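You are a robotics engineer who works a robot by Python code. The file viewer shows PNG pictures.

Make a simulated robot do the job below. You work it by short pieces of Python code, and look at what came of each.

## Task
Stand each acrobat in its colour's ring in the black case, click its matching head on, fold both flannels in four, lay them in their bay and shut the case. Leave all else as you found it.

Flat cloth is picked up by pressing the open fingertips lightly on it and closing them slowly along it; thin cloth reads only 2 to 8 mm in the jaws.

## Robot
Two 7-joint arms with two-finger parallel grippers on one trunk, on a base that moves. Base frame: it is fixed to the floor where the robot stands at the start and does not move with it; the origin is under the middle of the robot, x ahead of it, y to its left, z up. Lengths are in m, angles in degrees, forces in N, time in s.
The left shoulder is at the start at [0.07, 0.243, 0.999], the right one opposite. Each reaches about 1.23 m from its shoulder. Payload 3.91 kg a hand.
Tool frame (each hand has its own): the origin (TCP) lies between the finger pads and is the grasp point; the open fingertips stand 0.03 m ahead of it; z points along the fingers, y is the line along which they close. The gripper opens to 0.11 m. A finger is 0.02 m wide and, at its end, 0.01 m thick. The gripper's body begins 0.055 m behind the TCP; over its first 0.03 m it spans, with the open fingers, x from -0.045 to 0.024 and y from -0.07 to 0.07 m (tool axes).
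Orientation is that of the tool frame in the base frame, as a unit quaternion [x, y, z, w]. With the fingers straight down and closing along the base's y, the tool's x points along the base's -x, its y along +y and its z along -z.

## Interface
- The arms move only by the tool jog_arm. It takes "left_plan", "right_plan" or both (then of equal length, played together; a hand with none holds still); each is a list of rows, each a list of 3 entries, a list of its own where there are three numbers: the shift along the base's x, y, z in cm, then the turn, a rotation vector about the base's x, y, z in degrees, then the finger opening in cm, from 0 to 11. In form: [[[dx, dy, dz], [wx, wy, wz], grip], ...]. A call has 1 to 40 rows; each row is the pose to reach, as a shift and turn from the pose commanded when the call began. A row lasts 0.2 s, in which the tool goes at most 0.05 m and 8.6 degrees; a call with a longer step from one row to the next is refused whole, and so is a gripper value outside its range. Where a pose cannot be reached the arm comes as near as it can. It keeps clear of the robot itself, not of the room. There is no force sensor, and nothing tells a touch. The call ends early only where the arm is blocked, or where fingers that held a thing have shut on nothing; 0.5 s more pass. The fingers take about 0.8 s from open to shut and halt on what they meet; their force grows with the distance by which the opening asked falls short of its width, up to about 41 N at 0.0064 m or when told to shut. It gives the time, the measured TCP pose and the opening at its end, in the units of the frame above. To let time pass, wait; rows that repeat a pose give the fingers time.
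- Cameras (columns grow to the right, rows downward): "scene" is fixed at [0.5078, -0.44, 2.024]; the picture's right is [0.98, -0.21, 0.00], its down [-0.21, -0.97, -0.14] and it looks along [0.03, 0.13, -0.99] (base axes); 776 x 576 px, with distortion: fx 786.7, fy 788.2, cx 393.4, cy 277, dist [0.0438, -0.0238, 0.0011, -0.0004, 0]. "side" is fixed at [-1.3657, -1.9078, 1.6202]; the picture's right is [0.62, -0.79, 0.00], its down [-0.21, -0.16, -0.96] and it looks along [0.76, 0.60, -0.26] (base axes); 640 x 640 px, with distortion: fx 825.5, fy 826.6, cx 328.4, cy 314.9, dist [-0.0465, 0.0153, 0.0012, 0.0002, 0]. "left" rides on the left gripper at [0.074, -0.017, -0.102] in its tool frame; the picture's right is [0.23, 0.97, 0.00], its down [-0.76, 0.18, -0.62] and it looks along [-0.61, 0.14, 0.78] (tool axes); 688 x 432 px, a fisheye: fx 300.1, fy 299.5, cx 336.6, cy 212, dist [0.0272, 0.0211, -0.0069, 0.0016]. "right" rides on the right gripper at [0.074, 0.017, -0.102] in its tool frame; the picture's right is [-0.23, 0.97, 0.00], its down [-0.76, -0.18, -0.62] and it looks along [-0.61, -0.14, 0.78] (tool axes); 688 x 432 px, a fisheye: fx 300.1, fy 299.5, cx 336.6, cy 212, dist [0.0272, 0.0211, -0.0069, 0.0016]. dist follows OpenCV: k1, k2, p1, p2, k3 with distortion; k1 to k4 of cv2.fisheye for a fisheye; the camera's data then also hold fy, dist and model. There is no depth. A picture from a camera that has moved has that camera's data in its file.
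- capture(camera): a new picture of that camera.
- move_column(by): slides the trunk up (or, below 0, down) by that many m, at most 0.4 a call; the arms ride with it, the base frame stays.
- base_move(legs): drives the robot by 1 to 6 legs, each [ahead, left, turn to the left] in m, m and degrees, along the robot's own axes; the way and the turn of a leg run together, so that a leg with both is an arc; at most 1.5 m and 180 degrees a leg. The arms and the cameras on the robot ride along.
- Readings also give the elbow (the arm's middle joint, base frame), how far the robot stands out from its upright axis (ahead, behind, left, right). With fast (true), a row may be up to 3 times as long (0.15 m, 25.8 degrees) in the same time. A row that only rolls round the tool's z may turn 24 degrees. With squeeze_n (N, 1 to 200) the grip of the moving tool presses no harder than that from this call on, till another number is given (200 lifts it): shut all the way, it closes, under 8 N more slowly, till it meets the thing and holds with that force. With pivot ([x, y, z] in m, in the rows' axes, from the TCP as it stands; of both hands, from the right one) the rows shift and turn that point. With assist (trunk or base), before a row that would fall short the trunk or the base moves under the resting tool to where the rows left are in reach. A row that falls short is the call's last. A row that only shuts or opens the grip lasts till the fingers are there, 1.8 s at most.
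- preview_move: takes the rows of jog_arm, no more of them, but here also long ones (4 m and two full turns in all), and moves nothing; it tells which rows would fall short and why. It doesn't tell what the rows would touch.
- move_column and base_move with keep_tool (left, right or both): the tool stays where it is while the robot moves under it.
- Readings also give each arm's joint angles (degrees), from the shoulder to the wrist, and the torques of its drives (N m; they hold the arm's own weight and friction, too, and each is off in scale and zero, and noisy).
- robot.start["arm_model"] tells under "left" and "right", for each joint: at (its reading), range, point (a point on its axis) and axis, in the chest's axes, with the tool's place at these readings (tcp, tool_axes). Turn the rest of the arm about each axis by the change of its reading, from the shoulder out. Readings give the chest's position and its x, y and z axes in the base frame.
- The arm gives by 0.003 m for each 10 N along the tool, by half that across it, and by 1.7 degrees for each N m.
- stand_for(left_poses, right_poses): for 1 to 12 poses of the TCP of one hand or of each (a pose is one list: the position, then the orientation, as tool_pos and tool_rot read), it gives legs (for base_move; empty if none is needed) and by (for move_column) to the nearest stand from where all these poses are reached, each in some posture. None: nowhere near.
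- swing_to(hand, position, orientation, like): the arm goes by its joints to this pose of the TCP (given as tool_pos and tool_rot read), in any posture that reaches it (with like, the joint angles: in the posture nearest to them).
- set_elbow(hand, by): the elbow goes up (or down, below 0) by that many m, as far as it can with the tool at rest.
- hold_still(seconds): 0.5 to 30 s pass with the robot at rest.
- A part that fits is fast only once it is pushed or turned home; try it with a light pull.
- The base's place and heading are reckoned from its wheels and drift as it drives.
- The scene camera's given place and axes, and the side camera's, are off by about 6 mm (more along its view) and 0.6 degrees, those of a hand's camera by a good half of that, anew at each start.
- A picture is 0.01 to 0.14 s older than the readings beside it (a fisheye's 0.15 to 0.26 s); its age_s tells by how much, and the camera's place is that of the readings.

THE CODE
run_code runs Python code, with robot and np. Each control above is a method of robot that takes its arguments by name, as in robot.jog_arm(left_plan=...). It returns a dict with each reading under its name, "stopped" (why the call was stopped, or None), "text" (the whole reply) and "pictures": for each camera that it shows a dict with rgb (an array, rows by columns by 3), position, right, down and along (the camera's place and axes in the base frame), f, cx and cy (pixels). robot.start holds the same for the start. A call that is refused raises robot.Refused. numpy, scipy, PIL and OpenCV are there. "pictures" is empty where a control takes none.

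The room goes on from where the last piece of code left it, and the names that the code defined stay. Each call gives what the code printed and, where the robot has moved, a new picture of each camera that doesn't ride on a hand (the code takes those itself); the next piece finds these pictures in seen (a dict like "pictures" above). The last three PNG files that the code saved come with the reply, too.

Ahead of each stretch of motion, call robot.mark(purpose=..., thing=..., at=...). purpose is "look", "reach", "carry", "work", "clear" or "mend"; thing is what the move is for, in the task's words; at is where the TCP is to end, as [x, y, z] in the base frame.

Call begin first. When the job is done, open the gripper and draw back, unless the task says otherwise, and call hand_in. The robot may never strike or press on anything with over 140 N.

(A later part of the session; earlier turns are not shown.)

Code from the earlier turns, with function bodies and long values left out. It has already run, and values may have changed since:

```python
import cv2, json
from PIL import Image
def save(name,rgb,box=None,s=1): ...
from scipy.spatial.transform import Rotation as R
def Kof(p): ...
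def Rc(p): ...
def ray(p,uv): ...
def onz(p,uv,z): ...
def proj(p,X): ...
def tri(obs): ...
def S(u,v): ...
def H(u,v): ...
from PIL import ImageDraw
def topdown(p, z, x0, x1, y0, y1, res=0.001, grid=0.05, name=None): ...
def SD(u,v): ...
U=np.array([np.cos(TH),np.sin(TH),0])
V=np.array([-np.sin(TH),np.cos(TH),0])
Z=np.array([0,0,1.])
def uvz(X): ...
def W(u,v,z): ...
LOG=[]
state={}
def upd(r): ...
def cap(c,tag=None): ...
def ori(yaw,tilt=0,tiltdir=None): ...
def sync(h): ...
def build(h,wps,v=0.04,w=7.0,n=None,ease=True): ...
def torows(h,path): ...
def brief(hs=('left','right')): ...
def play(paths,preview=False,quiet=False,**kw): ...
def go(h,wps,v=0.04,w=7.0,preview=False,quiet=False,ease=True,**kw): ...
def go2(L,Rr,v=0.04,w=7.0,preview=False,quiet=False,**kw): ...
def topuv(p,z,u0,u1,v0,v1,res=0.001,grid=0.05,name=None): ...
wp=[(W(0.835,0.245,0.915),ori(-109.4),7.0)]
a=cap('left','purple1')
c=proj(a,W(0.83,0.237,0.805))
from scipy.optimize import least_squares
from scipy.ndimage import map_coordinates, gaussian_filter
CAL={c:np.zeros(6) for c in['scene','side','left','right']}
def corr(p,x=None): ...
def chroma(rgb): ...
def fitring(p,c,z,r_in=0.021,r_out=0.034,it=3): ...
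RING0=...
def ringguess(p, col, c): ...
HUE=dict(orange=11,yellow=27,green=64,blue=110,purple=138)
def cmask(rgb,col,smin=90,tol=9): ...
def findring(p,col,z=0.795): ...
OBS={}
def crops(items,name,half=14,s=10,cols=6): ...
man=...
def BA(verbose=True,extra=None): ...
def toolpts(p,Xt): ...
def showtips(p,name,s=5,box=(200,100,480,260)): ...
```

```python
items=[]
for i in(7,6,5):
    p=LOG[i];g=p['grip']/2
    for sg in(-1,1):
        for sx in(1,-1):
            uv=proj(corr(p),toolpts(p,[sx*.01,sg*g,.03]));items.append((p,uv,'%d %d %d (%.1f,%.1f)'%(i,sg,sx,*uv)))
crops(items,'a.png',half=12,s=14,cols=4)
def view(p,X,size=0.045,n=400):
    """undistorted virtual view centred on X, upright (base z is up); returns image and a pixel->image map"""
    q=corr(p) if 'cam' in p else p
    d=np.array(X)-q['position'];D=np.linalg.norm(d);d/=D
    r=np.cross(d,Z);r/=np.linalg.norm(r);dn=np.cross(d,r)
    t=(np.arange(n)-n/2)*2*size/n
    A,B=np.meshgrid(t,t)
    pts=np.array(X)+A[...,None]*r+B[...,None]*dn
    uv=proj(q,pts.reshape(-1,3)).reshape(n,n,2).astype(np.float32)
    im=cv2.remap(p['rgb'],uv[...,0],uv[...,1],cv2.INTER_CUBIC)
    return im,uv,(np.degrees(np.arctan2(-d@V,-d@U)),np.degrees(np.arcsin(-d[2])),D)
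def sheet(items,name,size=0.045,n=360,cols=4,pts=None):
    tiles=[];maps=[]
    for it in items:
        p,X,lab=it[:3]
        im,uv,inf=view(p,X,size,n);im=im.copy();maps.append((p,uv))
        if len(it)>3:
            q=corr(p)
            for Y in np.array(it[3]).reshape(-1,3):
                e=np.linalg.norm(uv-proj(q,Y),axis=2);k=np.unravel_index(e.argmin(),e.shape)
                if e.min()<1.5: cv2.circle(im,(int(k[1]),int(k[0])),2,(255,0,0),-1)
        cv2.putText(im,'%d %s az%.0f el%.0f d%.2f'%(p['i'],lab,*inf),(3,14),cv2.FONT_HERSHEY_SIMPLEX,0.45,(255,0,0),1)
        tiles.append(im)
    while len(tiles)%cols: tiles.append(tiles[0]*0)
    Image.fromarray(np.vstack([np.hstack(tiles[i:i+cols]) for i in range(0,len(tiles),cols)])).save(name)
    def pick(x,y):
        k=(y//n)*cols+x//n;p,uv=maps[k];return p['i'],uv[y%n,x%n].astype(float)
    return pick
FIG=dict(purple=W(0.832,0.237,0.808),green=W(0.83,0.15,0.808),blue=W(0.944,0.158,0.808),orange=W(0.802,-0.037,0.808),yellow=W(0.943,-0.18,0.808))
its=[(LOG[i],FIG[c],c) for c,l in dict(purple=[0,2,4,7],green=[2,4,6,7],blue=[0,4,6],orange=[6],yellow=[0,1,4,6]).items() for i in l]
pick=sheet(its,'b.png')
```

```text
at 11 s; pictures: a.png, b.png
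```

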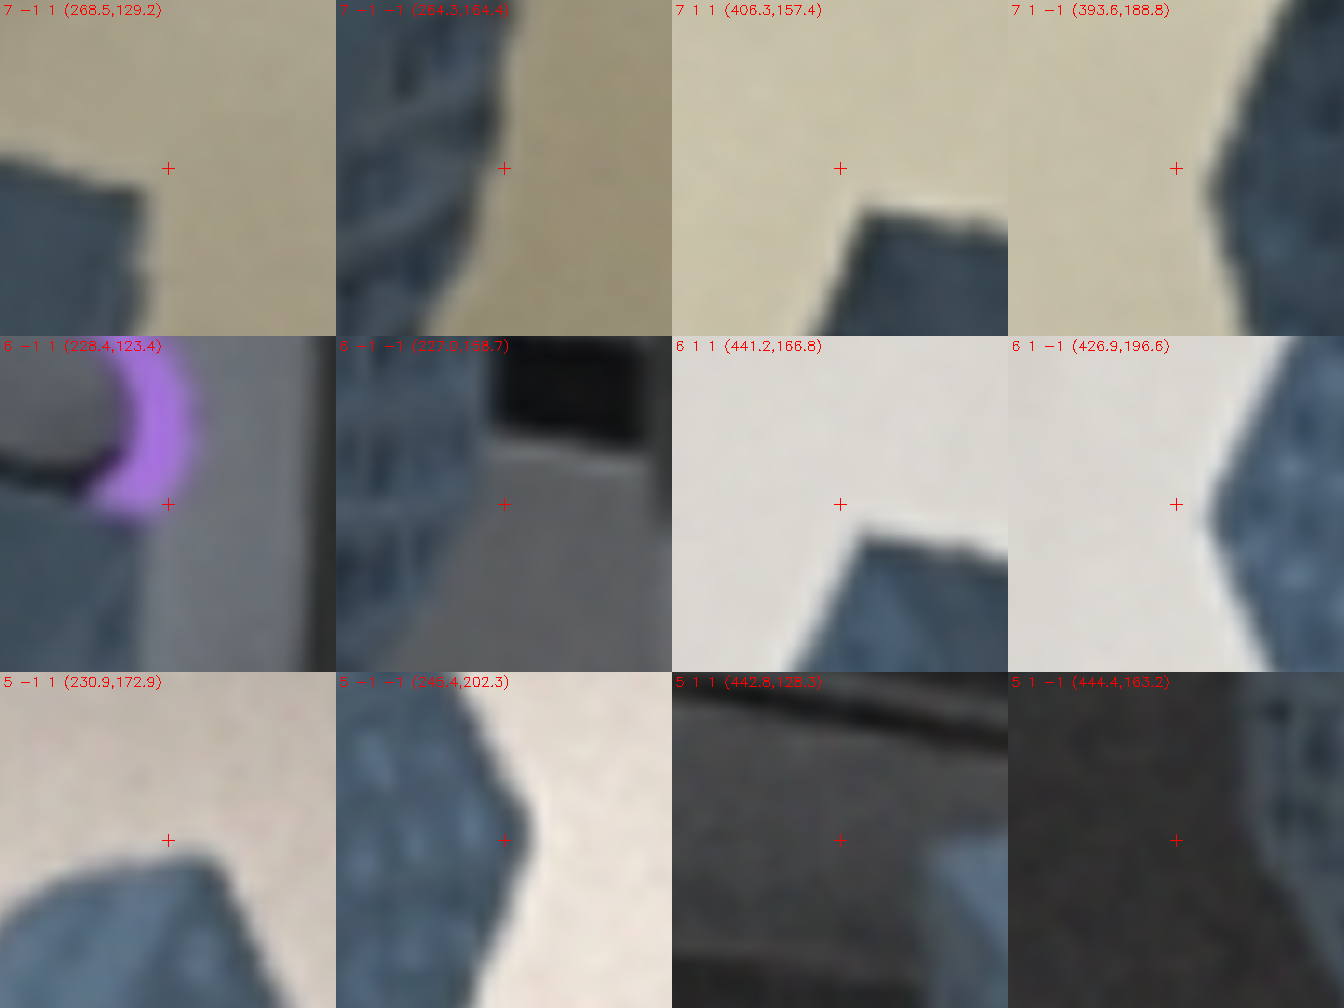

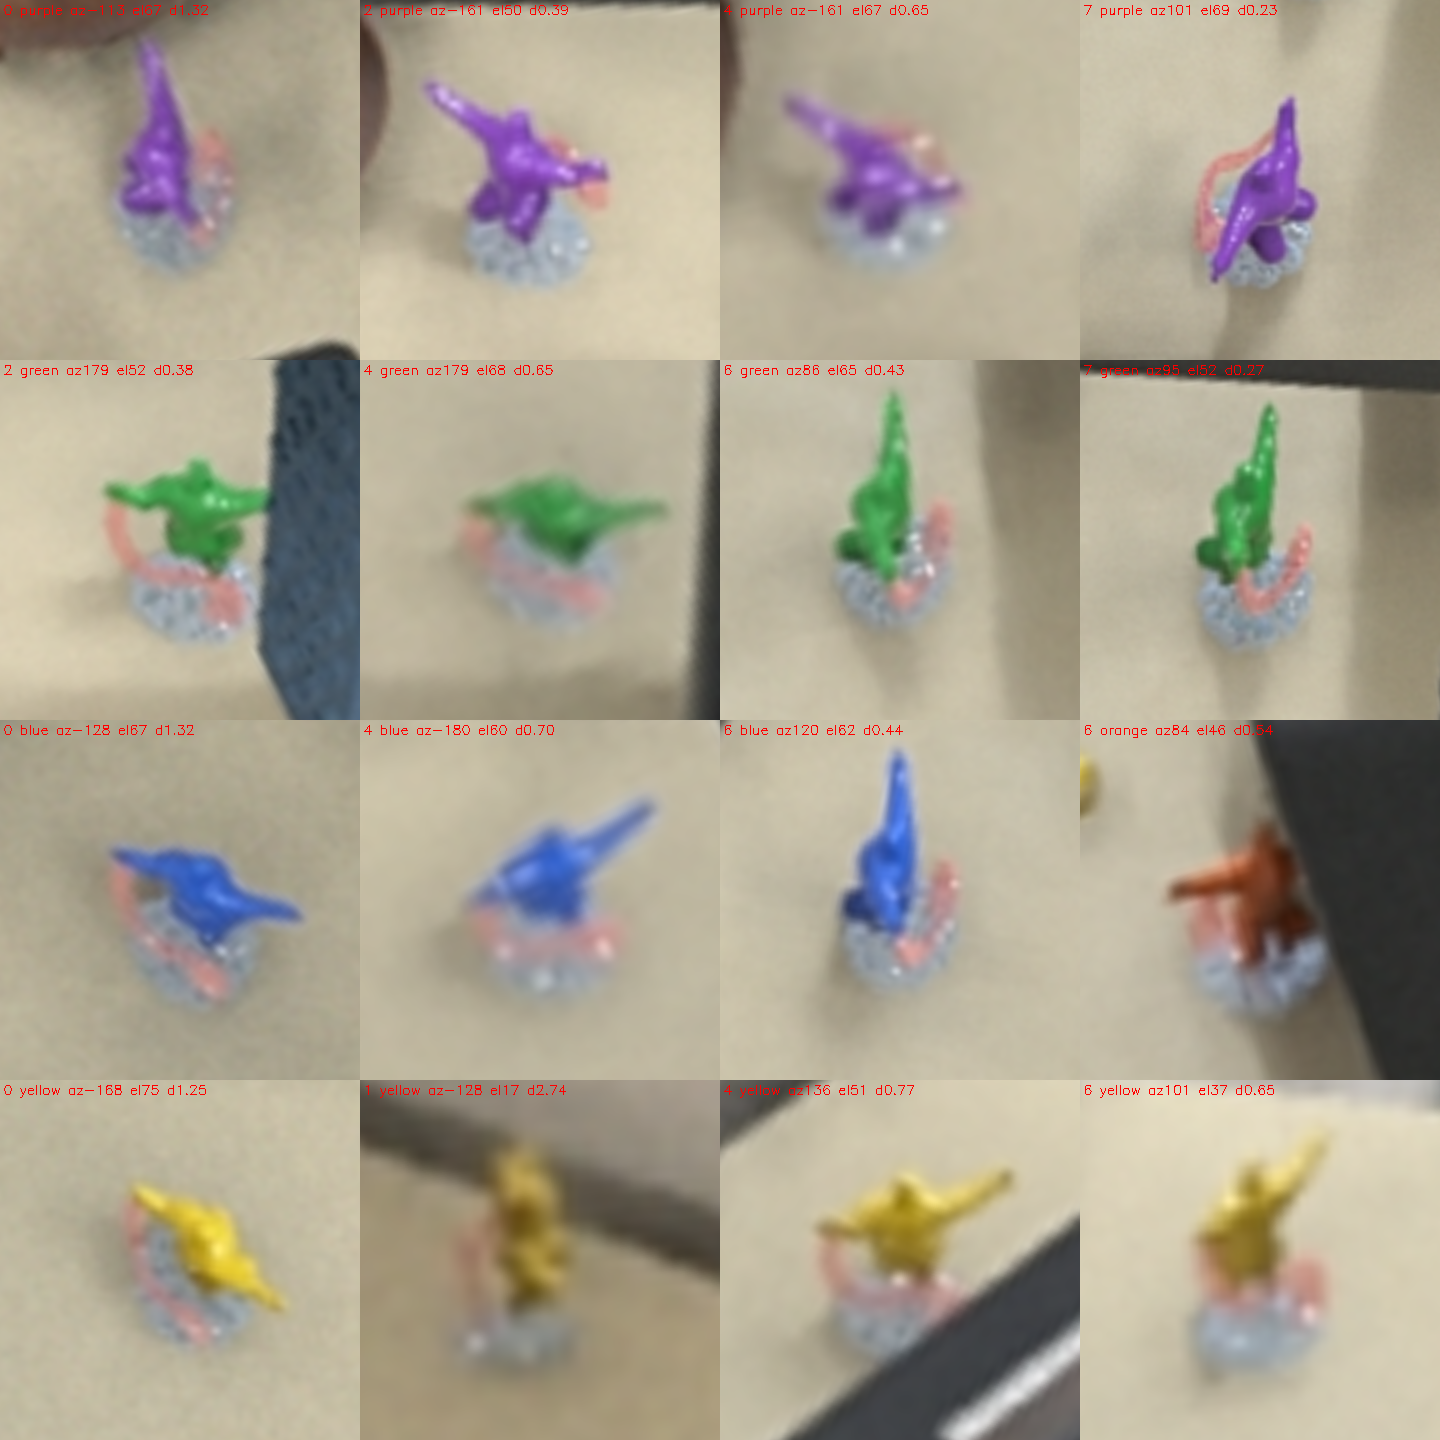

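```python
TIP=[(7,-1,1,(267.0,130.6)),(7,1,1,(407.9,160.2)),(7,1,-1,(395.7,190.4)),(6,-1,1,(226.8,124.7)),(6,1,1,(442.6,169.0)),(6,1,-1,(429.2,197.7)),
(5,-1,1,(234.0,173.6)),(5,-1,-1,(247.6,201.9)),(5,1,1,(448.9,128.4))]
def tipres(C,show=False):
    def f(abc):
        out=[]
        for i,sg,sx,uv in TIP:
            p=LOG[i];g=p['grip']/2
            out.append((proj(corr(p,C[p['cam']]),toolpts(p,[sx*(.01-abc[0]),sg*(g+abc[1]),.03-abc[2]]))-uv)/0.6)
        return np.r_[np.ravel(out),(abc-0.0003)/0.0006]
    x=np.zeros(3);r0=f(x);J=np.stack([(f(x+1e-4*e)-r0)/1e-4 for e in np.eye(3)],1)
    x=-np.linalg.lstsq(J,r0,rcond=None)[0]
    if show: print('abc',x*1000,np.round(r0+J@x,1))
    return r0+J@x
PT=BA(extra=tipres);tipres(CAL,True)
def T3(*cl):
    ob=[pick(*c) for c in cl];X,e=tri([(corr(LOG[i]),uv) for i,uv in ob]);return uvz(X),np.round(np.abs(e).max(),1)
print('purple A',T3((148,38),(428,84),(785,98),(1216,280)))
print('purple B',T3((600,163),(962,187),(1291,98)))
print('purple neck',T3((520,115),(1264,172)))
print('purple base',T3((172,217),(528,240),(890,212),(1255,230)))
print('purple knee1',T3((483,208),(843,200),(1271,248)))
print('purple knee2',T3((524,228),(879,222),(1303,204)))
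print('green A',T3((668,509),(893,392),(1271,404)))
print('green B',T3((108,490),(468,503),(1233,565)))
print('green neck',T3((198,466),(1246,470)))
print('green base',T3((192,595),(552,575),(894,572),(1256,597)))
print('green ribbon end',T3((230,598),(594,597),(940,512),(1303,532)))
print('blue A',T3((300,915),(654,802),(898,750)))
print('blue base',T3((196,955),(550,942),(900,935)))
print('yellow A',T3((283,1308),(1012,1176),(1326,1132)))
print('yellow B',T3((133,1187),(820,1227),(1203,1240)))
print('yellow base',T3((192,1292),(890,1306),(1260,1330)))
print('yellow neck',T3((904,1180),(1250,1170),(210,1235)))
```

```text
scene [3.3 2.5 2.7] [-0.24  0.1  -0.02] +- [4.5 4.5 2.8] [0.21 0.21 0.13]
left [0.2 2.6 1. ] [-0.19  0.24  0.22] +- [0.3 0.5 1.1] [0.12 0.1  0.1 ]
right [-2.3  0.4  0.4] [-0.05  0.11  0.15] +- [0.4 0.6 1. ] [0.14 0.1  0.1 ]
side [-0.  0.  0.] [ 0.  0. -0.] +- [ 5.  5. 10.] [0.5 0.5 0.5]
bh [0.9101 0.0645 0.7855] [0.9 1.1 2.1]
fc_bl [0.7233 0.4992 0.7789] [1.6 1.7 1.5]
fc_br [0.7219 0.218  0.7788] [0.6 0.6 1.4]
fc_fl [0.4397 0.5079 0.7789] [1.3 1.9 1.4]
fc_fr [0.4387 0.2264 0.7789] [1.1 1.5 1.5]
gh [0.9495 0.2528 0.7839] [1.2 0.9 2.2]
lab1 [ 0.6493 -0.1223  0.7868] [0.9 0.9 1.5]
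lab2 [ 0.6195 -0.1236  0.7867] [0.8 0.9 1.5]
lab3 [ 0.6193 -0.254   0.7868] [0.8 0.7 1.5]
lab4 [ 0.649  -0.2535  0.7868] [0.9 0.7 1.5]
oh [0.7558 0.2221 0.7848] [0.6 0.6 1.4]
ring_blue [0.5943 0.0678 0.798 ] [0.6 0.6 1.1]
ring_green [0.6744 0.0378 0.7979] [0.5 0.5 1.1]
ring_orange [ 0.5942 -0.0522  0.7981] [0.5 0.6 1.1]
ring_purple [ 0.6743 -0.0224  0.7979] [0.6 0.5 1.1]
ring_yellow [0.5943 0.0078 0.7979] [0.6 0.6 1.1]
rms 0.1895694473524158 {}
abc [0.352  0.7052 0.3168] [ 0.   0.2  0.2 -0.7 -0.2 -0.5  0.1  0.3  0.3  0.3 -0.6  0.3 -0.4 -0.4  0.  -0.1  0.   0.6  0.1  0.7  0. ]
purple A (array([0.8359, 0.2683, 0.8261]), np.float64(1.5))
purple B (array([0.828 , 0.2206, 0.8235]), np.float64(1.0))
purple neck (array([0.8303, 0.2427, 0.8299]), np.float64(1.5))
purple base (array([0.8324, 0.2405, 0.7791]), np.float64(1.1))
purple knee1 (array([0.8262, 0.2506, 0.7966]), np.float64(0.4))
purple knee2 (array([0.821 , 0.2385, 0.8006]), np.float64(0.9))
green A (array([0.8299, 0.1186, 0.8248]), np.float64(1.0))
green B (array([0.8349, 0.1677, 0.8203]), np.float64(0.6))
green neck (array([0.8341, 0.1461, 0.8294]), np.float64(0.9))
green base (array([0.8313, 0.147 , 0.78  ]), np.float64(1.3))
green ribbon end (array([0.8191, 0.1373, 0.796 ]), np.float64(0.6))
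blue A (array([0.9605, 0.1304, 0.8263]), np.float64(0.2))
blue base (array([0.9465, 0.1543, 0.7785]), np.float64(0.7))
yellow A (array([ 0.9323, -0.2086,  0.8272]), np.float64(0.5))
yellow B (array([ 0.9557, -0.1656,  0.8216]), np.float64(0.5))
yellow base (array([ 0.9449, -0.1824,  0.7829]), np.float64(1.5))
yellow neck (array([ 0.9474, -0.187 ,  0.8287]), np.float64(0.7))
at 11 s; pictures: none, as the robot has not moved
```

```python
ZT=0.777
# figure frame: a = toward the long arm, n = front, origin = base centre on the table
POSE=dict(purple=[0.8324,0.2405,np.arctan2(.986,.165)],green=[0.8313,0.147,np.arctan2(-.995,-.10)],blue=[0.9465,0.1543,np.arctan2(-.024,.014)],yellow=[0.9449,-0.1824,np.arctan2(-.043,-.0234)])
def figpts(pose,L,z0=ZT):
    L=np.array(L,float).reshape(-1,3);c,s=np.cos(pose[2]),np.sin(pose[2])
    u=pose[0]+c*L[:,0]-s*L[:,1];v=pose[1]+s*L[:,0]+c*L[:,1]
    return np.outer(u,U)+np.outer(v,V)+np.outer(z0+L[:,2],Z)
def softmask(p,col):
    h=cv2.cvtColor(p['rgb'],cv2.COLOR_RGB2HSV).astype(float)
    d=np.abs((h[...,0]-HUE[col]+90)%180-90)
    lo,hi=(70,130) if col in('yellow','orange') else (25,90)
    m=np.clip((h[...,1]-lo)/(hi-lo),0,1)*np.clip((18-d)/6,0,1)
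    m=np.maximum(m,0)
    return cv2.morphologyEx(m.astype(np.float32),cv2.MORPH_CLOSE,np.ones((3,3)))
VIEWS=dict(purple=[0,2,4,7],green=[2,4,6,7],blue=[0,4,6],yellow=[0,4,6])
MS={(c,i):softmask(LOG[i],c) for c in VIEWS for i in VIEWS[c]}
ga=np.arange(-0.03,0.034,0.0008);gn=np.arange(-0.016,0.018,0.0008);gz=np.arange(0.004,0.058,0.0008)
G=np.stack(np.meshgrid(ga,gn,gz,indexing='ij'),-1).reshape(-1,3)
def samp(c,i,pose,L):
    uv=proj(corr(LOG[i]),figpts(pose,L));return map_coordinates(MS[(c,i)],[uv[:,1],uv[:,0]],order=1)
def carve():
    s=np.stack([samp(c,i,POSE[c],G) for c in VIEWS for i in VIEWS[c]]);s.sort(0);return s[1:4].mean(0)
from scipy.optimize import minimize
for it in range(2):
    occ=carve();L=G[occ>0.3][::3]
    for c in ['green','blue','yellow','purple']:
        f=lambda x:-sum(samp(c,i,POSE[c]+x*[.001,.001,.05],L).mean() for i in VIEWS[c])
        o=minimize(f,np.zeros(3),method='Powell',options=dict(xtol=.05,ftol=1e-3));POSE[c]=np.array(POSE[c])+o.x*[.001,.001,.05];print(c,POSE[c],o.fun)
occ=carve().reshape(len(ga),len(gn),len(gz))>0.45
import matplotlib;matplotlib.use('Agg');import matplotlib.pyplot as plt
fig,ax=plt.subplots(2,3,figsize=(16,10))
ax[0,0].imshow(occ.sum(1).T,origin='lower',extent=np.array([ga[0],ga[-1],gz[0],gz[-1]])*1000)
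ax[0,1].imshow(occ.sum(0).T,origin='lower',extent=np.array([gn[0],gn[-1],gz[0],gz[-1]])*1000)
ax[0,2].imshow(occ.sum(2).T,origin='lower',extent=np.array([ga[0],ga[-1],gn[0],gn[-1]])*1000)
for k,(z0,z1) in enumerate([(.03,.038),(.038,.046),(.048,.056)]):
    ax[1,k].imshow(occ[:,:,(gz>z0)&(gz<z1)].sum(2).T,origin='lower',extent=np.array([ga[0],ga[-1],gn[0],gn[-1]])*1000);ax[1,k].set_title(str((z0,z1)))
plt.tight_layout();plt.savefig('a.png',dpi=80)
```

```text
green [ 0.8312  0.1469 -1.6519] -3.699509
blue [ 0.9452  0.1544 -1.0403] -2.9134996
yellow [ 0.9451 -0.1844 -1.9995] -2.676167
purple [0.8323 0.2404 1.3741] -3.557777
green [ 0.831   0.1468 -1.6328] -3.6484761
blue [ 0.9451  0.1544 -1.0212] -2.8971665
yellow [ 0.9452 -0.1846 -1.9804] -2.649516
purple [0.8323 0.2402 1.3648] -3.5151107
Traceback (most recent call last):
  File "code13", line 31, in <module>
    import matplotlib;matplotlib.use('Agg');import matplotlib.pyplot as plt
    ^^^^^^^^^^^^^^^^^
ModuleNotFoundError: No module named 'matplotlib'
at 11 s; pictures: none, as the robot has not moved
```

```python
def plotproj(A,gx,gy,title,s=8):
    A=A.T[::-1].astype(float);A=(np.where(A>0,80+175*A/max(A.max(),1),0)).astype(np.uint8)
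    im=Image.fromarray(A).resize((int(A.shape[1]*.8*s),int(A.shape[0]*.8*s)),Image.NEAREST).convert('RGB');d=ImageDraw.Draw(im,'RGBA')
    for x in range(-30,60,5):
        X=(x-gx[0]*1000+.4)*s;d.line([(X,0),(X,im.height)],fill=(0,255,255,70));d.text((X+1,0),str(x),fill=(255,255,0))
        Y=im.height-(x-gy[0]*1000+.4)*s;d.line([(0,Y),(im.width,Y)],fill=(0,255,255,70));d.text((0,Y),str(x),fill=(255,255,0))
    d.text((30,15),title,fill=(255,0,0));return im
ims=[plotproj(occ.sum(1),ga,gz,'a-z'),plotproj(occ.sum(0),gn,gz,'n-z'),plotproj(occ.sum(2),ga,gn,'a-n')]+[plotproj(occ[:,:,(gz>z0)&(gz<z1)].sum(2),ga,gn,str((z0,z1))) for z0,z1 in[(.028,.036),(.036,.046),(.048,.056)]]
o=Image.new('RGB',(1560,740),(60,60,60))
for k,im in enumerate(ims): o.paste(im,((k%3)*520,(k//3)*450))
o.save('a.png')
```

```text
at 11 s; pictures: a.png
```

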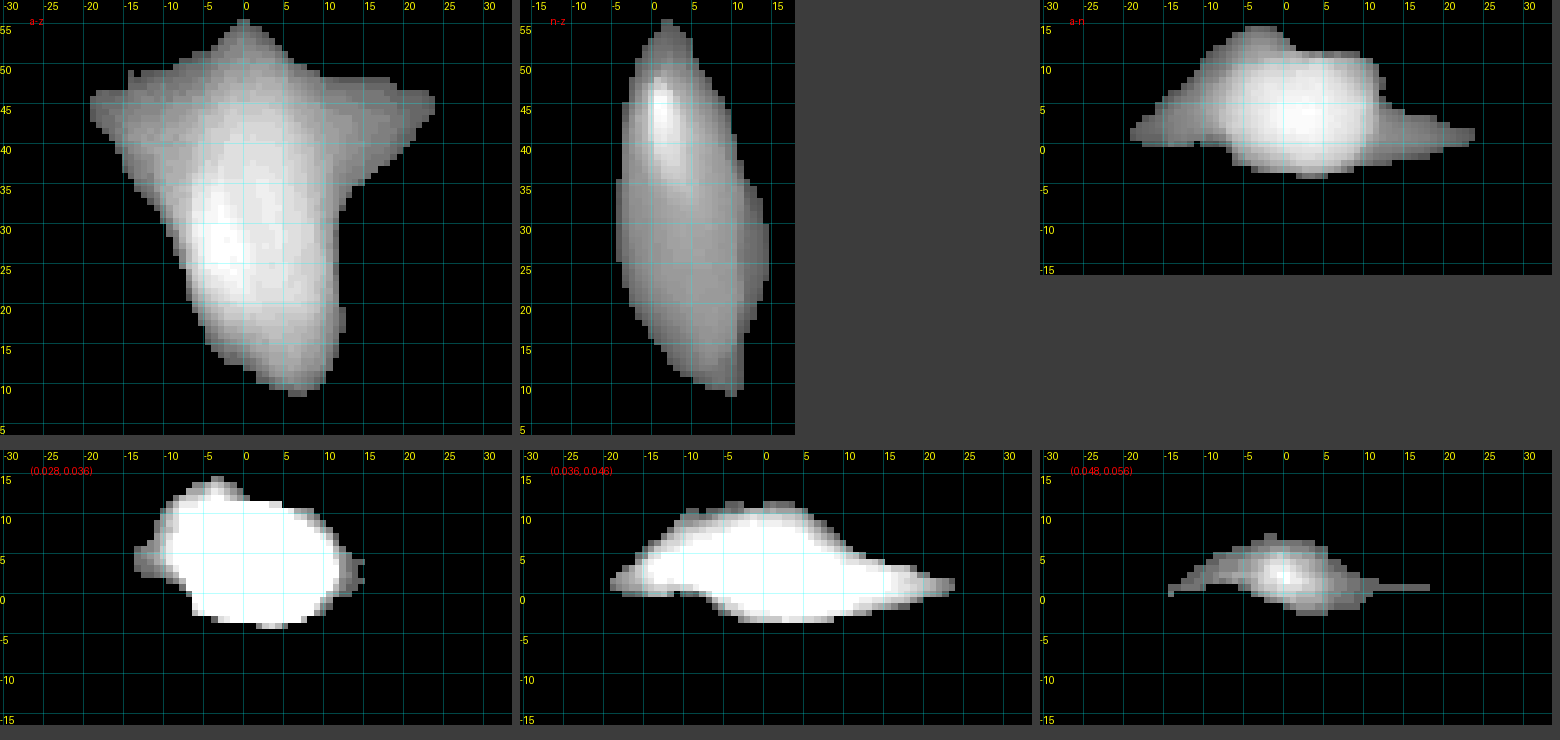

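```python
def TT(*ob):
    X,e=tri([(corr(LOG[i]),uv) for i,uv in ob]);return uvz(X),np.round(np.abs(e).max(),1)
print('lid hinge front L',TT((6,H(484,125)),(4,H(552,118)),(0,S(567,472)),(5,H(1087,283))))
print('lid top front L',TT((6,H(478,321)),(4,H(480,222)),(0,S(718,375)),(5,H(1166,425))))
print('lid top back L',TT((6,H(556,322)),(4,H(466,256)),(0,S(800,392))))
print('lid top front R',TT((4,H(75,40)),(0,S(625,1268)),(5,H(736,377))))
print('lid top back R',TT((4,H(78,76)),(0,S(708,1281)),(5,H(724,411))))
print('lid back bottom L',uvz(onz(corr(LOG[6]),H(545,124),0.81)),uvz(onz(corr(LOG[6]),H(545,124),0.80)))
print('case FL top',TT((6,H(258,97)),(7,H(105,387)),(0,S(200,432)),(5,H(1153,111))))
print('case FL bottom',TT((6,H(283,72)),(7,H(146,348))))
print('case BL top',TT((4,H(553,114)),(2,H(462,214)),(0,S(553,476)),(5,H(1090,277))))
print('case FR top',TT((0,S(96,1187)),(5,H(748,1))))
print('case BR top',TT((0,S(468,1235)),(5,H(724,210)),(3,H(778,428))))
print('divider',TT((0,S(152,837)),(5,H(958,46)),(3,H(1240,127))),TT((0,S(499,880)),(5,H(915,232))))
print('handle',TT((0,S(704,718)),(4,H(288,140))),TT((0,S(688,902)),(4,H(199,102))))
for n,(i,uv) in dict(BL=(4,(845,510)),FL=(4,(1138,225)),BR=(4,(181,187)),BR6=(6,(727,438)),FL2=(2,(1309,346))).items(): print('table',n,uvz(onz(corr(LOG[i]),H(*uv),ZT)))
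print('table FR',uvz(onz(corr(LOG[0]),(253,398),ZT)))
save('a.png',LOG[0]['rgb'],(500,220,570,320),s=10)
save('b.png',LOG[4]['rgb'],(80,30,170,90),s=12)
s=cap('side','x');save('c.png',s['rgb'],(230,250,450,400),s=6)
```

```text
lid hinge front L (array([0.7313, 0.1135, 0.8279]), np.float64(1.9))
lid top front L (array([0.7797, 0.1138, 1.0064]), np.float64(1.9))
lid top back L (array([0.8166, 0.1141, 0.9983]), np.float64(2.0))
lid top front R (array([ 0.7842, -0.2783,  1.0012]), np.float64(2.2))
lid top back R (array([ 0.8203, -0.2798,  0.9909]), np.float64(1.1))
lid back bottom L [0.7694 0.1098 0.81  ] [0.7676 0.1039 0.8   ]
case FL top (array([0.5411, 0.1147, 0.8202]), np.float64(2.1))
case FL bottom (array([0.53  , 0.1066, 0.7676]), np.float64(0.6))
case BL top (array([0.7264, 0.1145, 0.823 ]), np.float64(1.3))
case FR top (array([ 0.5414, -0.2808,  0.7721]), np.float64(2.4))
case BR top (array([ 0.7281, -0.2797,  0.8223]), np.float64(1.1))
divider (array([ 0.5453, -0.1021,  0.818 ]), np.float64(2.5)) (array([ 0.7238, -0.097 ,  0.8098]), np.float64(0.7))
handle (array([ 0.7874, -0.042 ,  1.0114]), np.float64(1.3)) (array([ 0.7879, -0.1231,  1.016 ]), np.float64(1.5))
table BL [1.0178 0.7556 0.777 ]
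table FL [0.4165 0.7628 0.777 ]
table BR [ 1.022  -0.2973  0.777 ]
table BR6 [ 1.0234 -0.2939  0.777 ]
table FL2 [0.4136 0.7582 0.777 ]
table FR [ 0.4169 -0.2991  0.777 ]
at 11 s; pictures: a.png, b.png, c.png
```

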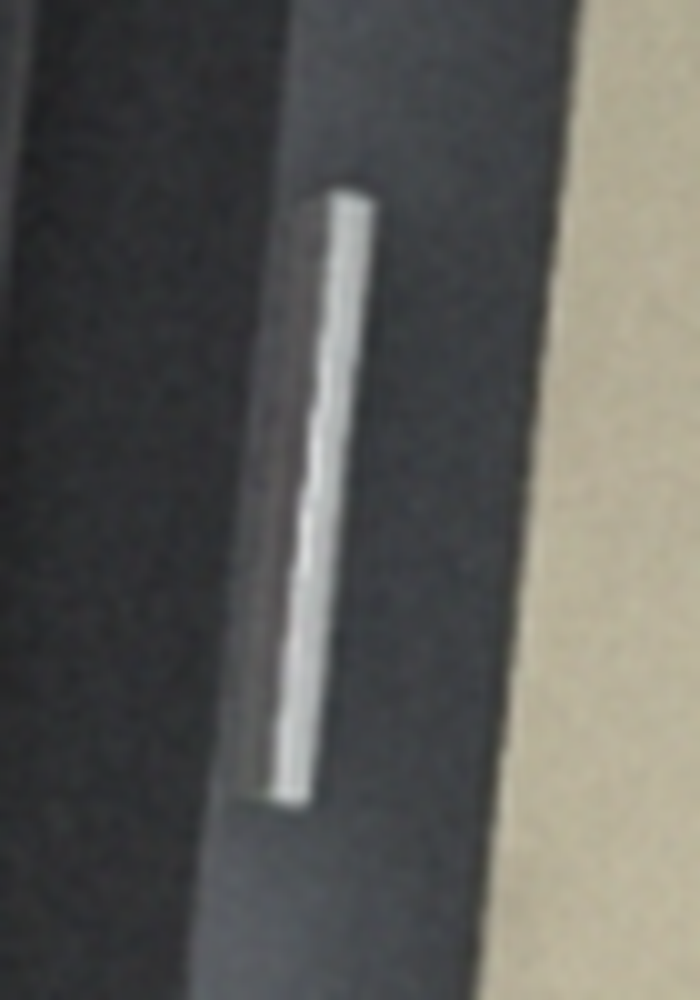

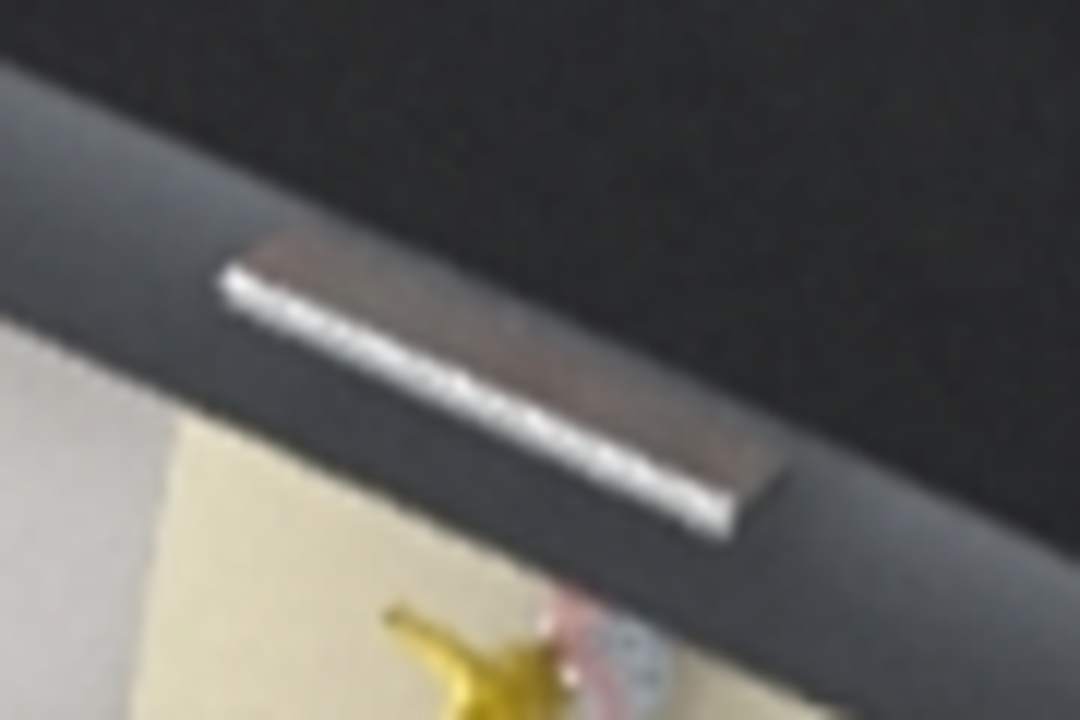

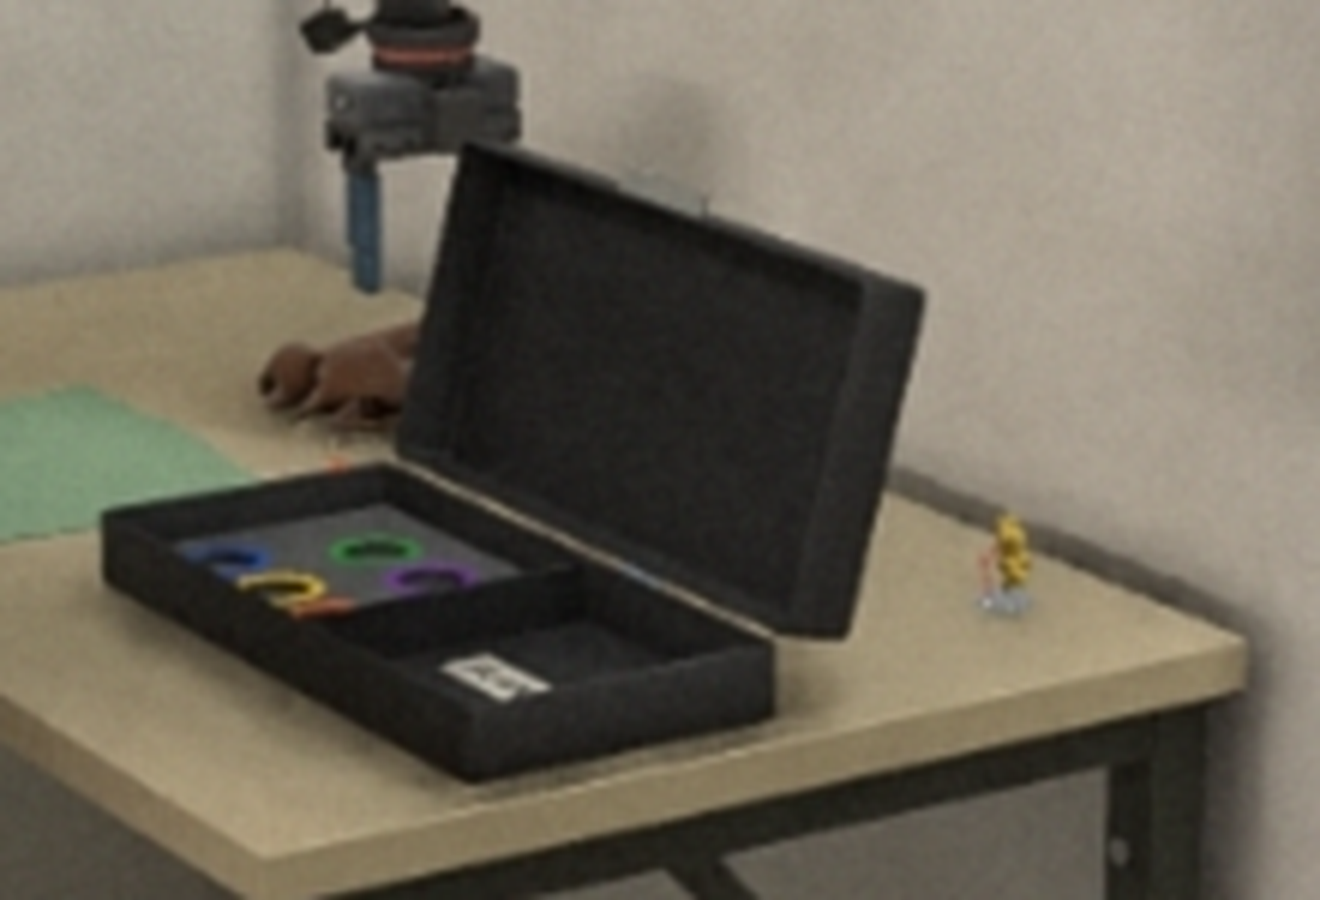

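```python
AM=robot.start['arm_model']
def chest():
    return np.array(state['chest position']),np.array(state['chest axes']).T
def fk(h,q,ch=None):
    m=AM[h];Rm=np.eye(3);t=np.zeros(3);pts=[]
    for j in range(7):
        p=np.array(m['point'][j]);ax=np.array(m['axis'][j]);ax=ax/np.linalg.norm(ax)
        pts.append(Rm@p+t)
        Rj=R.from_rotvec(ax*np.radians(q[j]-m['at'][j])).as_matrix()
        t=t+Rm@(p-Rj@p);Rm=Rm@Rj
    c,A=ch or chest()
    return c+A@(Rm@np.array(m['tcp'])+t),A@Rm@np.array(m['tool_axes']).T,c+np.array(pts)@A.T
for h in('left','right'):
    p,Rm,pts=fk(h,state[h+'_joint angles']);print(h,p-state[h+'_tool_pos'],pts[3]-state[h+'_elbow'],np.degrees((R.from_matrix(Rm)*R.from_quat(state[h+'_tool_rot']).inv()).as_rotvec()))
def ik(h,p,r,q0,ch=None,elbz=None,it=40):
    """least joint change IK (what the arm is likely to do)"""
    q=np.array(q0,float);rg=np.array(AM[h]['range'])
    def err(q):
        P_,Rm,pts=fk(h,q,ch);e=np.r_[p-P_,0.3*(r*R.from_matrix(Rm).inv()).as_rotvec()]
        return np.r_[e,0.3*(elbz-pts[3][2])] if elbz else e
    for _ in range(it):
        e=err(q)
        if np.abs(e).max()<2e-4: break
        J=np.stack([(e-err(q+0.05*d))/0.05 for d in np.eye(7)],1)
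        dq=J.T@np.linalg.solve(J@J.T+1e-8*np.eye(len(e)),e);dq*=min(1,10/np.abs(dq).max())
        q=np.clip(q+dq,rg[:,0],rg[:,1])
    return q,np.abs(err(q)[:6]).max()
def boxpts(lo,hi,n=5):
    g=np.stack(np.meshgrid(*[np.linspace(a,b,n) for a,b in zip(lo,hi)],indexing='ij'),-1).reshape(-1,3);return g
def handpts(h,g):
    g=g/200;s=-1 if h=='left' else 1
    d=dict(fing=np.vstack([boxpts((-.01,sg*g,0),(.01,sg*(g+.01),.03),3) for sg in(-1,1)]+[boxpts((-.01,sg*g,-.055),(.01,sg*(g+.017),0),4) for sg in(-1,1)]),
      body=boxpts((-.045,-.07,-.11),(.024,.07,-.055),7),cam=boxpts((.058,s*.017-.02,-.135),(.105,s*.017+.02,-.092),3))
    return d
LIDANG=105.
def sdbox(P,lo,hi):
    lo=np.array(lo);hi=np.array(hi);d=np.abs(P-(lo+hi)/2)-(hi-lo)/2
    return np.linalg.norm(np.maximum(d,0),axis=1)+np.minimum(d.max(1),0)
def sdworld(X):
    P=uvz(X);a=np.radians(LIDANG);e1=np.array([-np.cos(a),np.sin(a)]);e2=np.array([np.sin(a),np.cos(a)])
    q=P[:,[0,2]]-[0.729,0.823];L=np.c_[q@e1,P[:,1],q@e2]
    lid=np.min([sdbox(L,(0,-.281,.038),(.19,.116,.044)),sdbox(L,(0,-.281,0),(.19,-.276,.044)),sdbox(L,(0,.111,0),(.19,.116,.044)),sdbox(L,(.185,-.281,0),(.19,.116,.044)),sdbox(L,(0,-.281,0),(.005,.116,.044)),sdbox(L,(.19,-.125,0),(.21,-.04,.012))],0)
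    case=np.min([sdbox(P,(.539,-.281,.777),(.544,.116,.823)),sdbox(P,(.724,-.281,.777),(.729,.116,.823)),sdbox(P,(.539,.111,.777),(.729,.116,.823)),sdbox(P,(.539,-.281,.777),(.729,-.276,.823)),sdbox(P,(.539,-.103,.777),(.729,-.097,.818)),sdbox(P,(.539,-.1,.777),(.729,.116,.798)),sdbox(P,(.539,-.281,.777),(.729,.116,.787))],0)
    return dict(lid=lid,case=case,table=sdbox(P,(.416,-.298,.74),(1.022,.76,ZT)),wall=np.minimum(1.025-P[:,0],0.765-P[:,1]))
def clear(h,p,r,g,q=None,ch=None):
    out={}
    parts={k:(p+r.apply(v),0) for k,v in handpts(h,g).items()}
    parts['flange']=(p+r.apply([[0,0,-.12],[0,0,-.14]]),0.042);parts['wrist']=(p+r.apply([[0,0,-.19]]),0.056)
    if q is not None:
        pts=fk(h,q,ch)[2]
        parts['forearm']=(np.linspace(pts[5],pts[3],25),np.linspace(0.042,0.06,25));parts['elbow']=(pts[3][None],0.08)
    for k,(X,rad) in parts.items():
        for o,d in sdworld(X).items(): out[k+'/'+o]=float((d-rad).min())
    return out
def check(h,path,thr=0.03,q0=None,ch=None):
    q=np.array(q0 if q0 is not None else state[h+'_joint angles']);worst={};me=0;qs=[]
    for k,(p,r,g) in enumerate(path):
        q,e=ik(h,p,r,q,ch);me=max(me,e);qs.append(q)
        for n,d in clear(h,p,r,g,q,ch).items():
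            if d<worst.get(n,(9,))[0]: worst[n]=(round(d,3),k)
    print(h,len(path),'rows; ik err %.4f'%me,'end q',np.round(q),'elbow',uvz(fk(h,q,ch)[2][3]),{n:v for n,v in worst.items() if v[0]<thr})
    return q
def hyaw(ang_uv): # hand yaw for the camera to be on the side ang_uv (deg, table frame)
    return (ang_uv-19.4-180+180)%360-180
GR=np.array([0.001,0.003,0.063])
sync('left')
pp=figpts(POSE['purple'],GR)[0];rp=ori(hyaw(np.degrees(POSE['purple'][2])))
wp=[(pp+[0,0,0.03],rp,4.0)]
check('left',build('left',wp))
robot.mark(purpose='reach',thing='purple acrobat',at=list(pp))
go('left',wp,v=0.025)
a=cap('left','purple2');save('l.png',a['rgb'],s=2)
LM=dict(A=(0.0285,0.001,0.049),B=(-0.0205,0.001,0.045),neck=(0.0005,0.0025,0.052),base=(0,0,0.003))
pick=sheet([(a,FIG['purple'],'purple',figpts(POSE['purple'],list(LM.values()))),(a,FIG['green'],'green',figpts(POSE['green'],list(LM.values())))],'b.png',n=700,cols=2)
```

```text
left [-0.0049  0.0017  0.0077] [ 0.0032 -0.0017 -0.0003] [-0.2943 -0.5041 -0.0614]
right [-0.0073  0.0036  0.0064] [ 0.0034 -0.0009 -0.0002] [-0.273  -0.4092  0.0141]
left 2 rows; ik err 0.0000 end q [ 72.  16. -89.  74.  74. -82. -62.] elbow [0.4268 0.5284 1.139 ] {}
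left pos [0.8628, -0.0469, 0.8694] uvz [0.8294 0.2424 0.8694] err mm [ 0.   0.5 -0.6] deg [0.1 0.2 0.1] grip 0.0397
   q [72.2, 16.9, -88.0, 75.6, 74.1, -82.7, -61.6] elbow uvz [0.4205 0.534  1.14  ] tau [49.21, -4.48, 18.49, 4.75, -0.1, 0.05, 0.09]
at 12 s; pictures: scene, side, l.png, b.png
```

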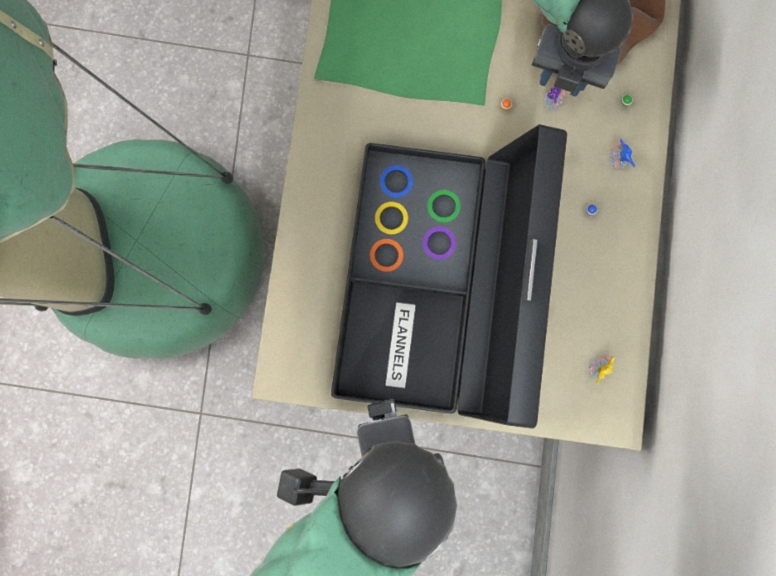

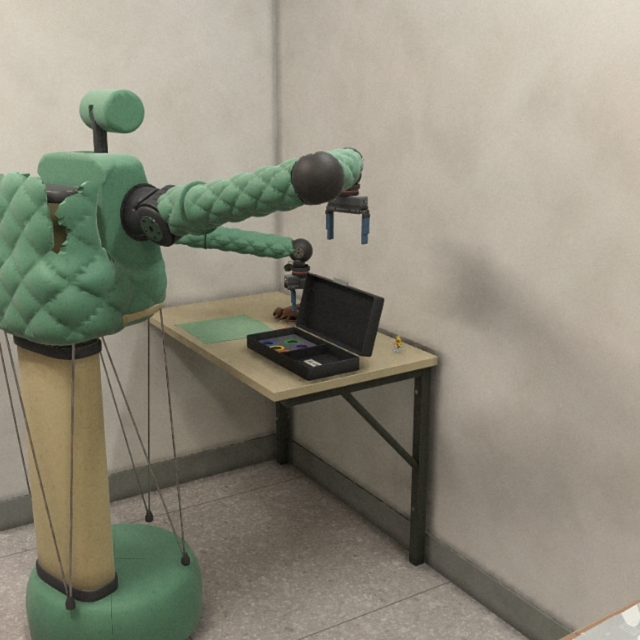

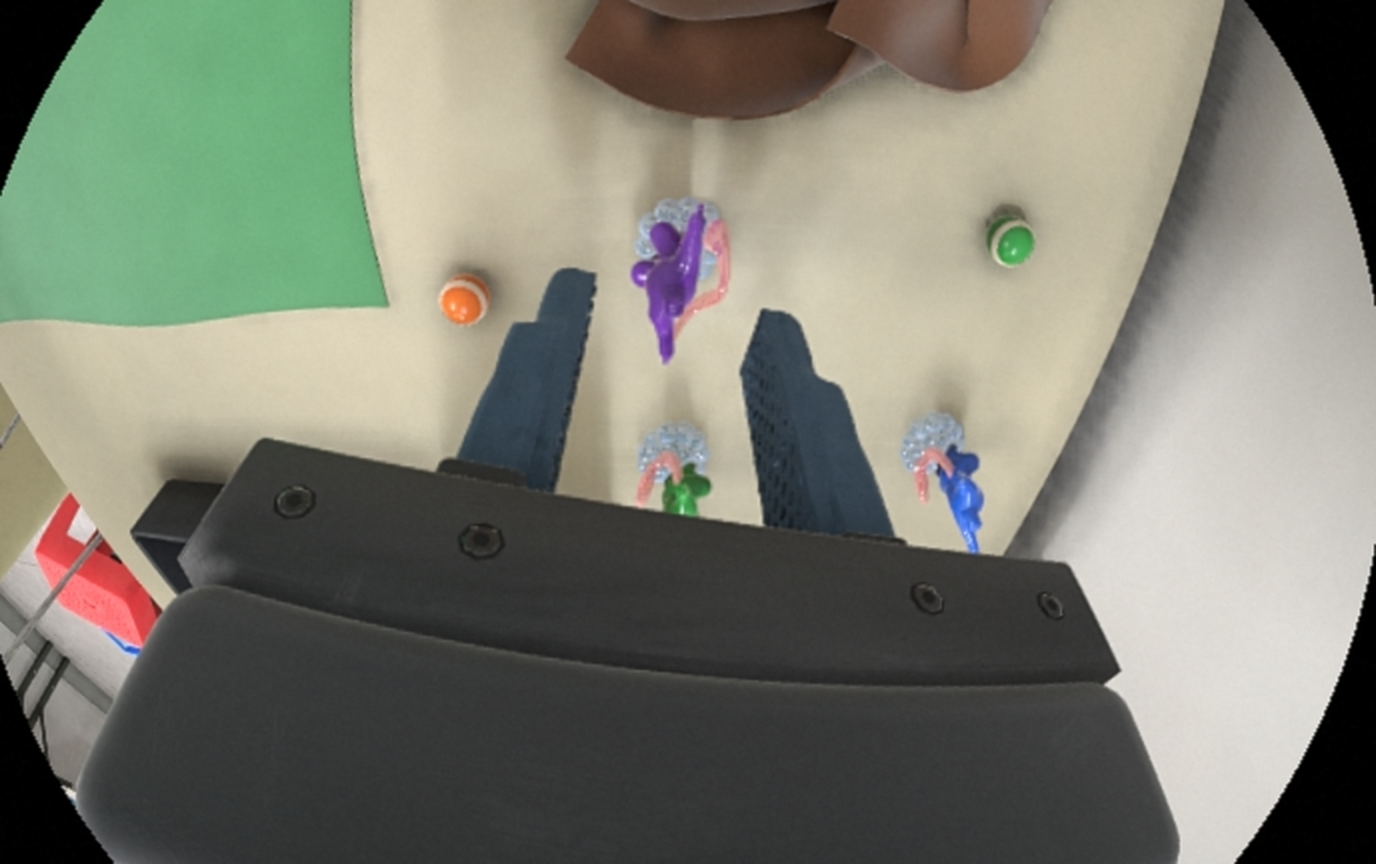

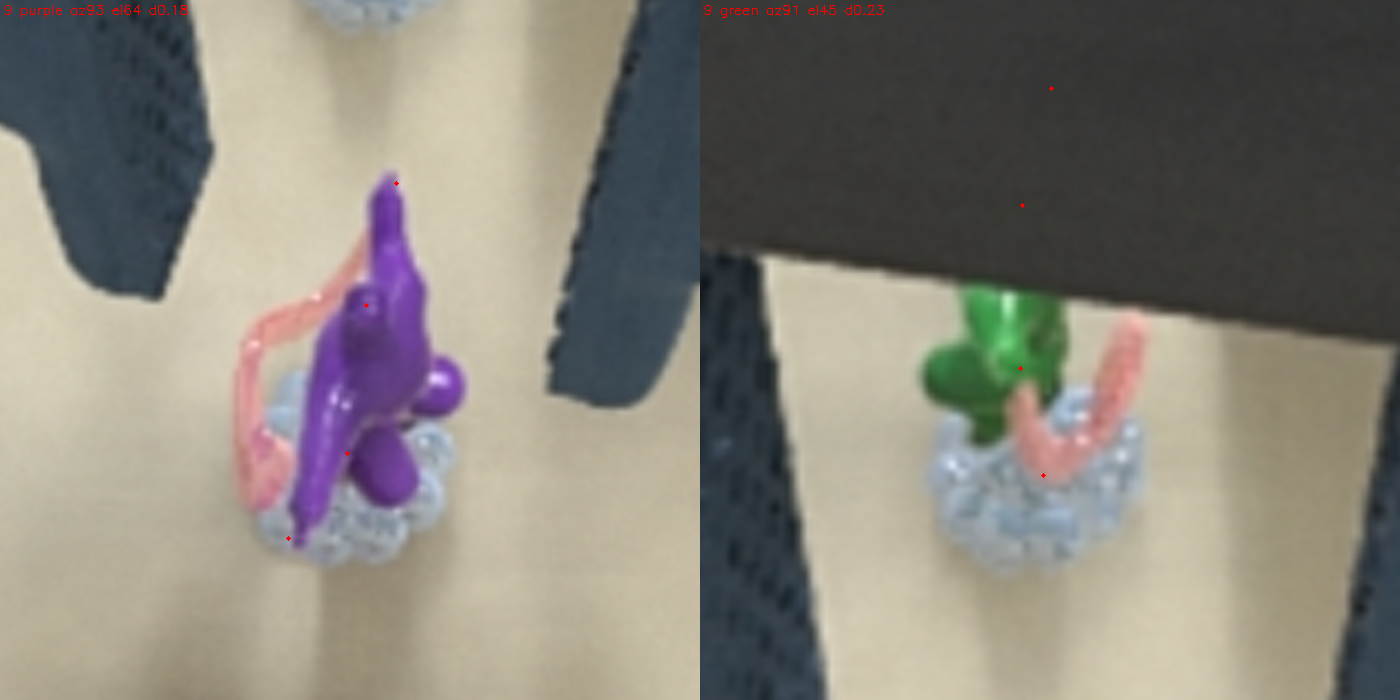

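```python
go('left',[(pp+[0,0,0.0005],None,3.2)],v=0.015,quiet=True)
b=cap('left','purple3')
go('left',[(None,None,0)],squeeze_n=8)
a=cap('left','purple4')
pick=sheet([(x,FIG['purple'],'purple',figpts(POSE['purple'],list(LM.values()))) for x in(b,a)],'b.png',n=700,cols=2)
```

```text
left pos [0.8631, -0.047, 0.8407] uvz [0.8297 0.2424 0.8407] err mm [0.3 0.4 0.2] deg [ 0.1  0.3 -0.2] grip 0.0134
   q [71.1, 16.3, -89.2, 73.9, 73.6, -80.6, -62.6] elbow uvz [0.4193 0.5283 1.129 ] tau [50.32, -2.92, 18.22, 5.74, -0.13, -0.09, 0.14]
at 14 s; pictures: scene, side, b.png
```

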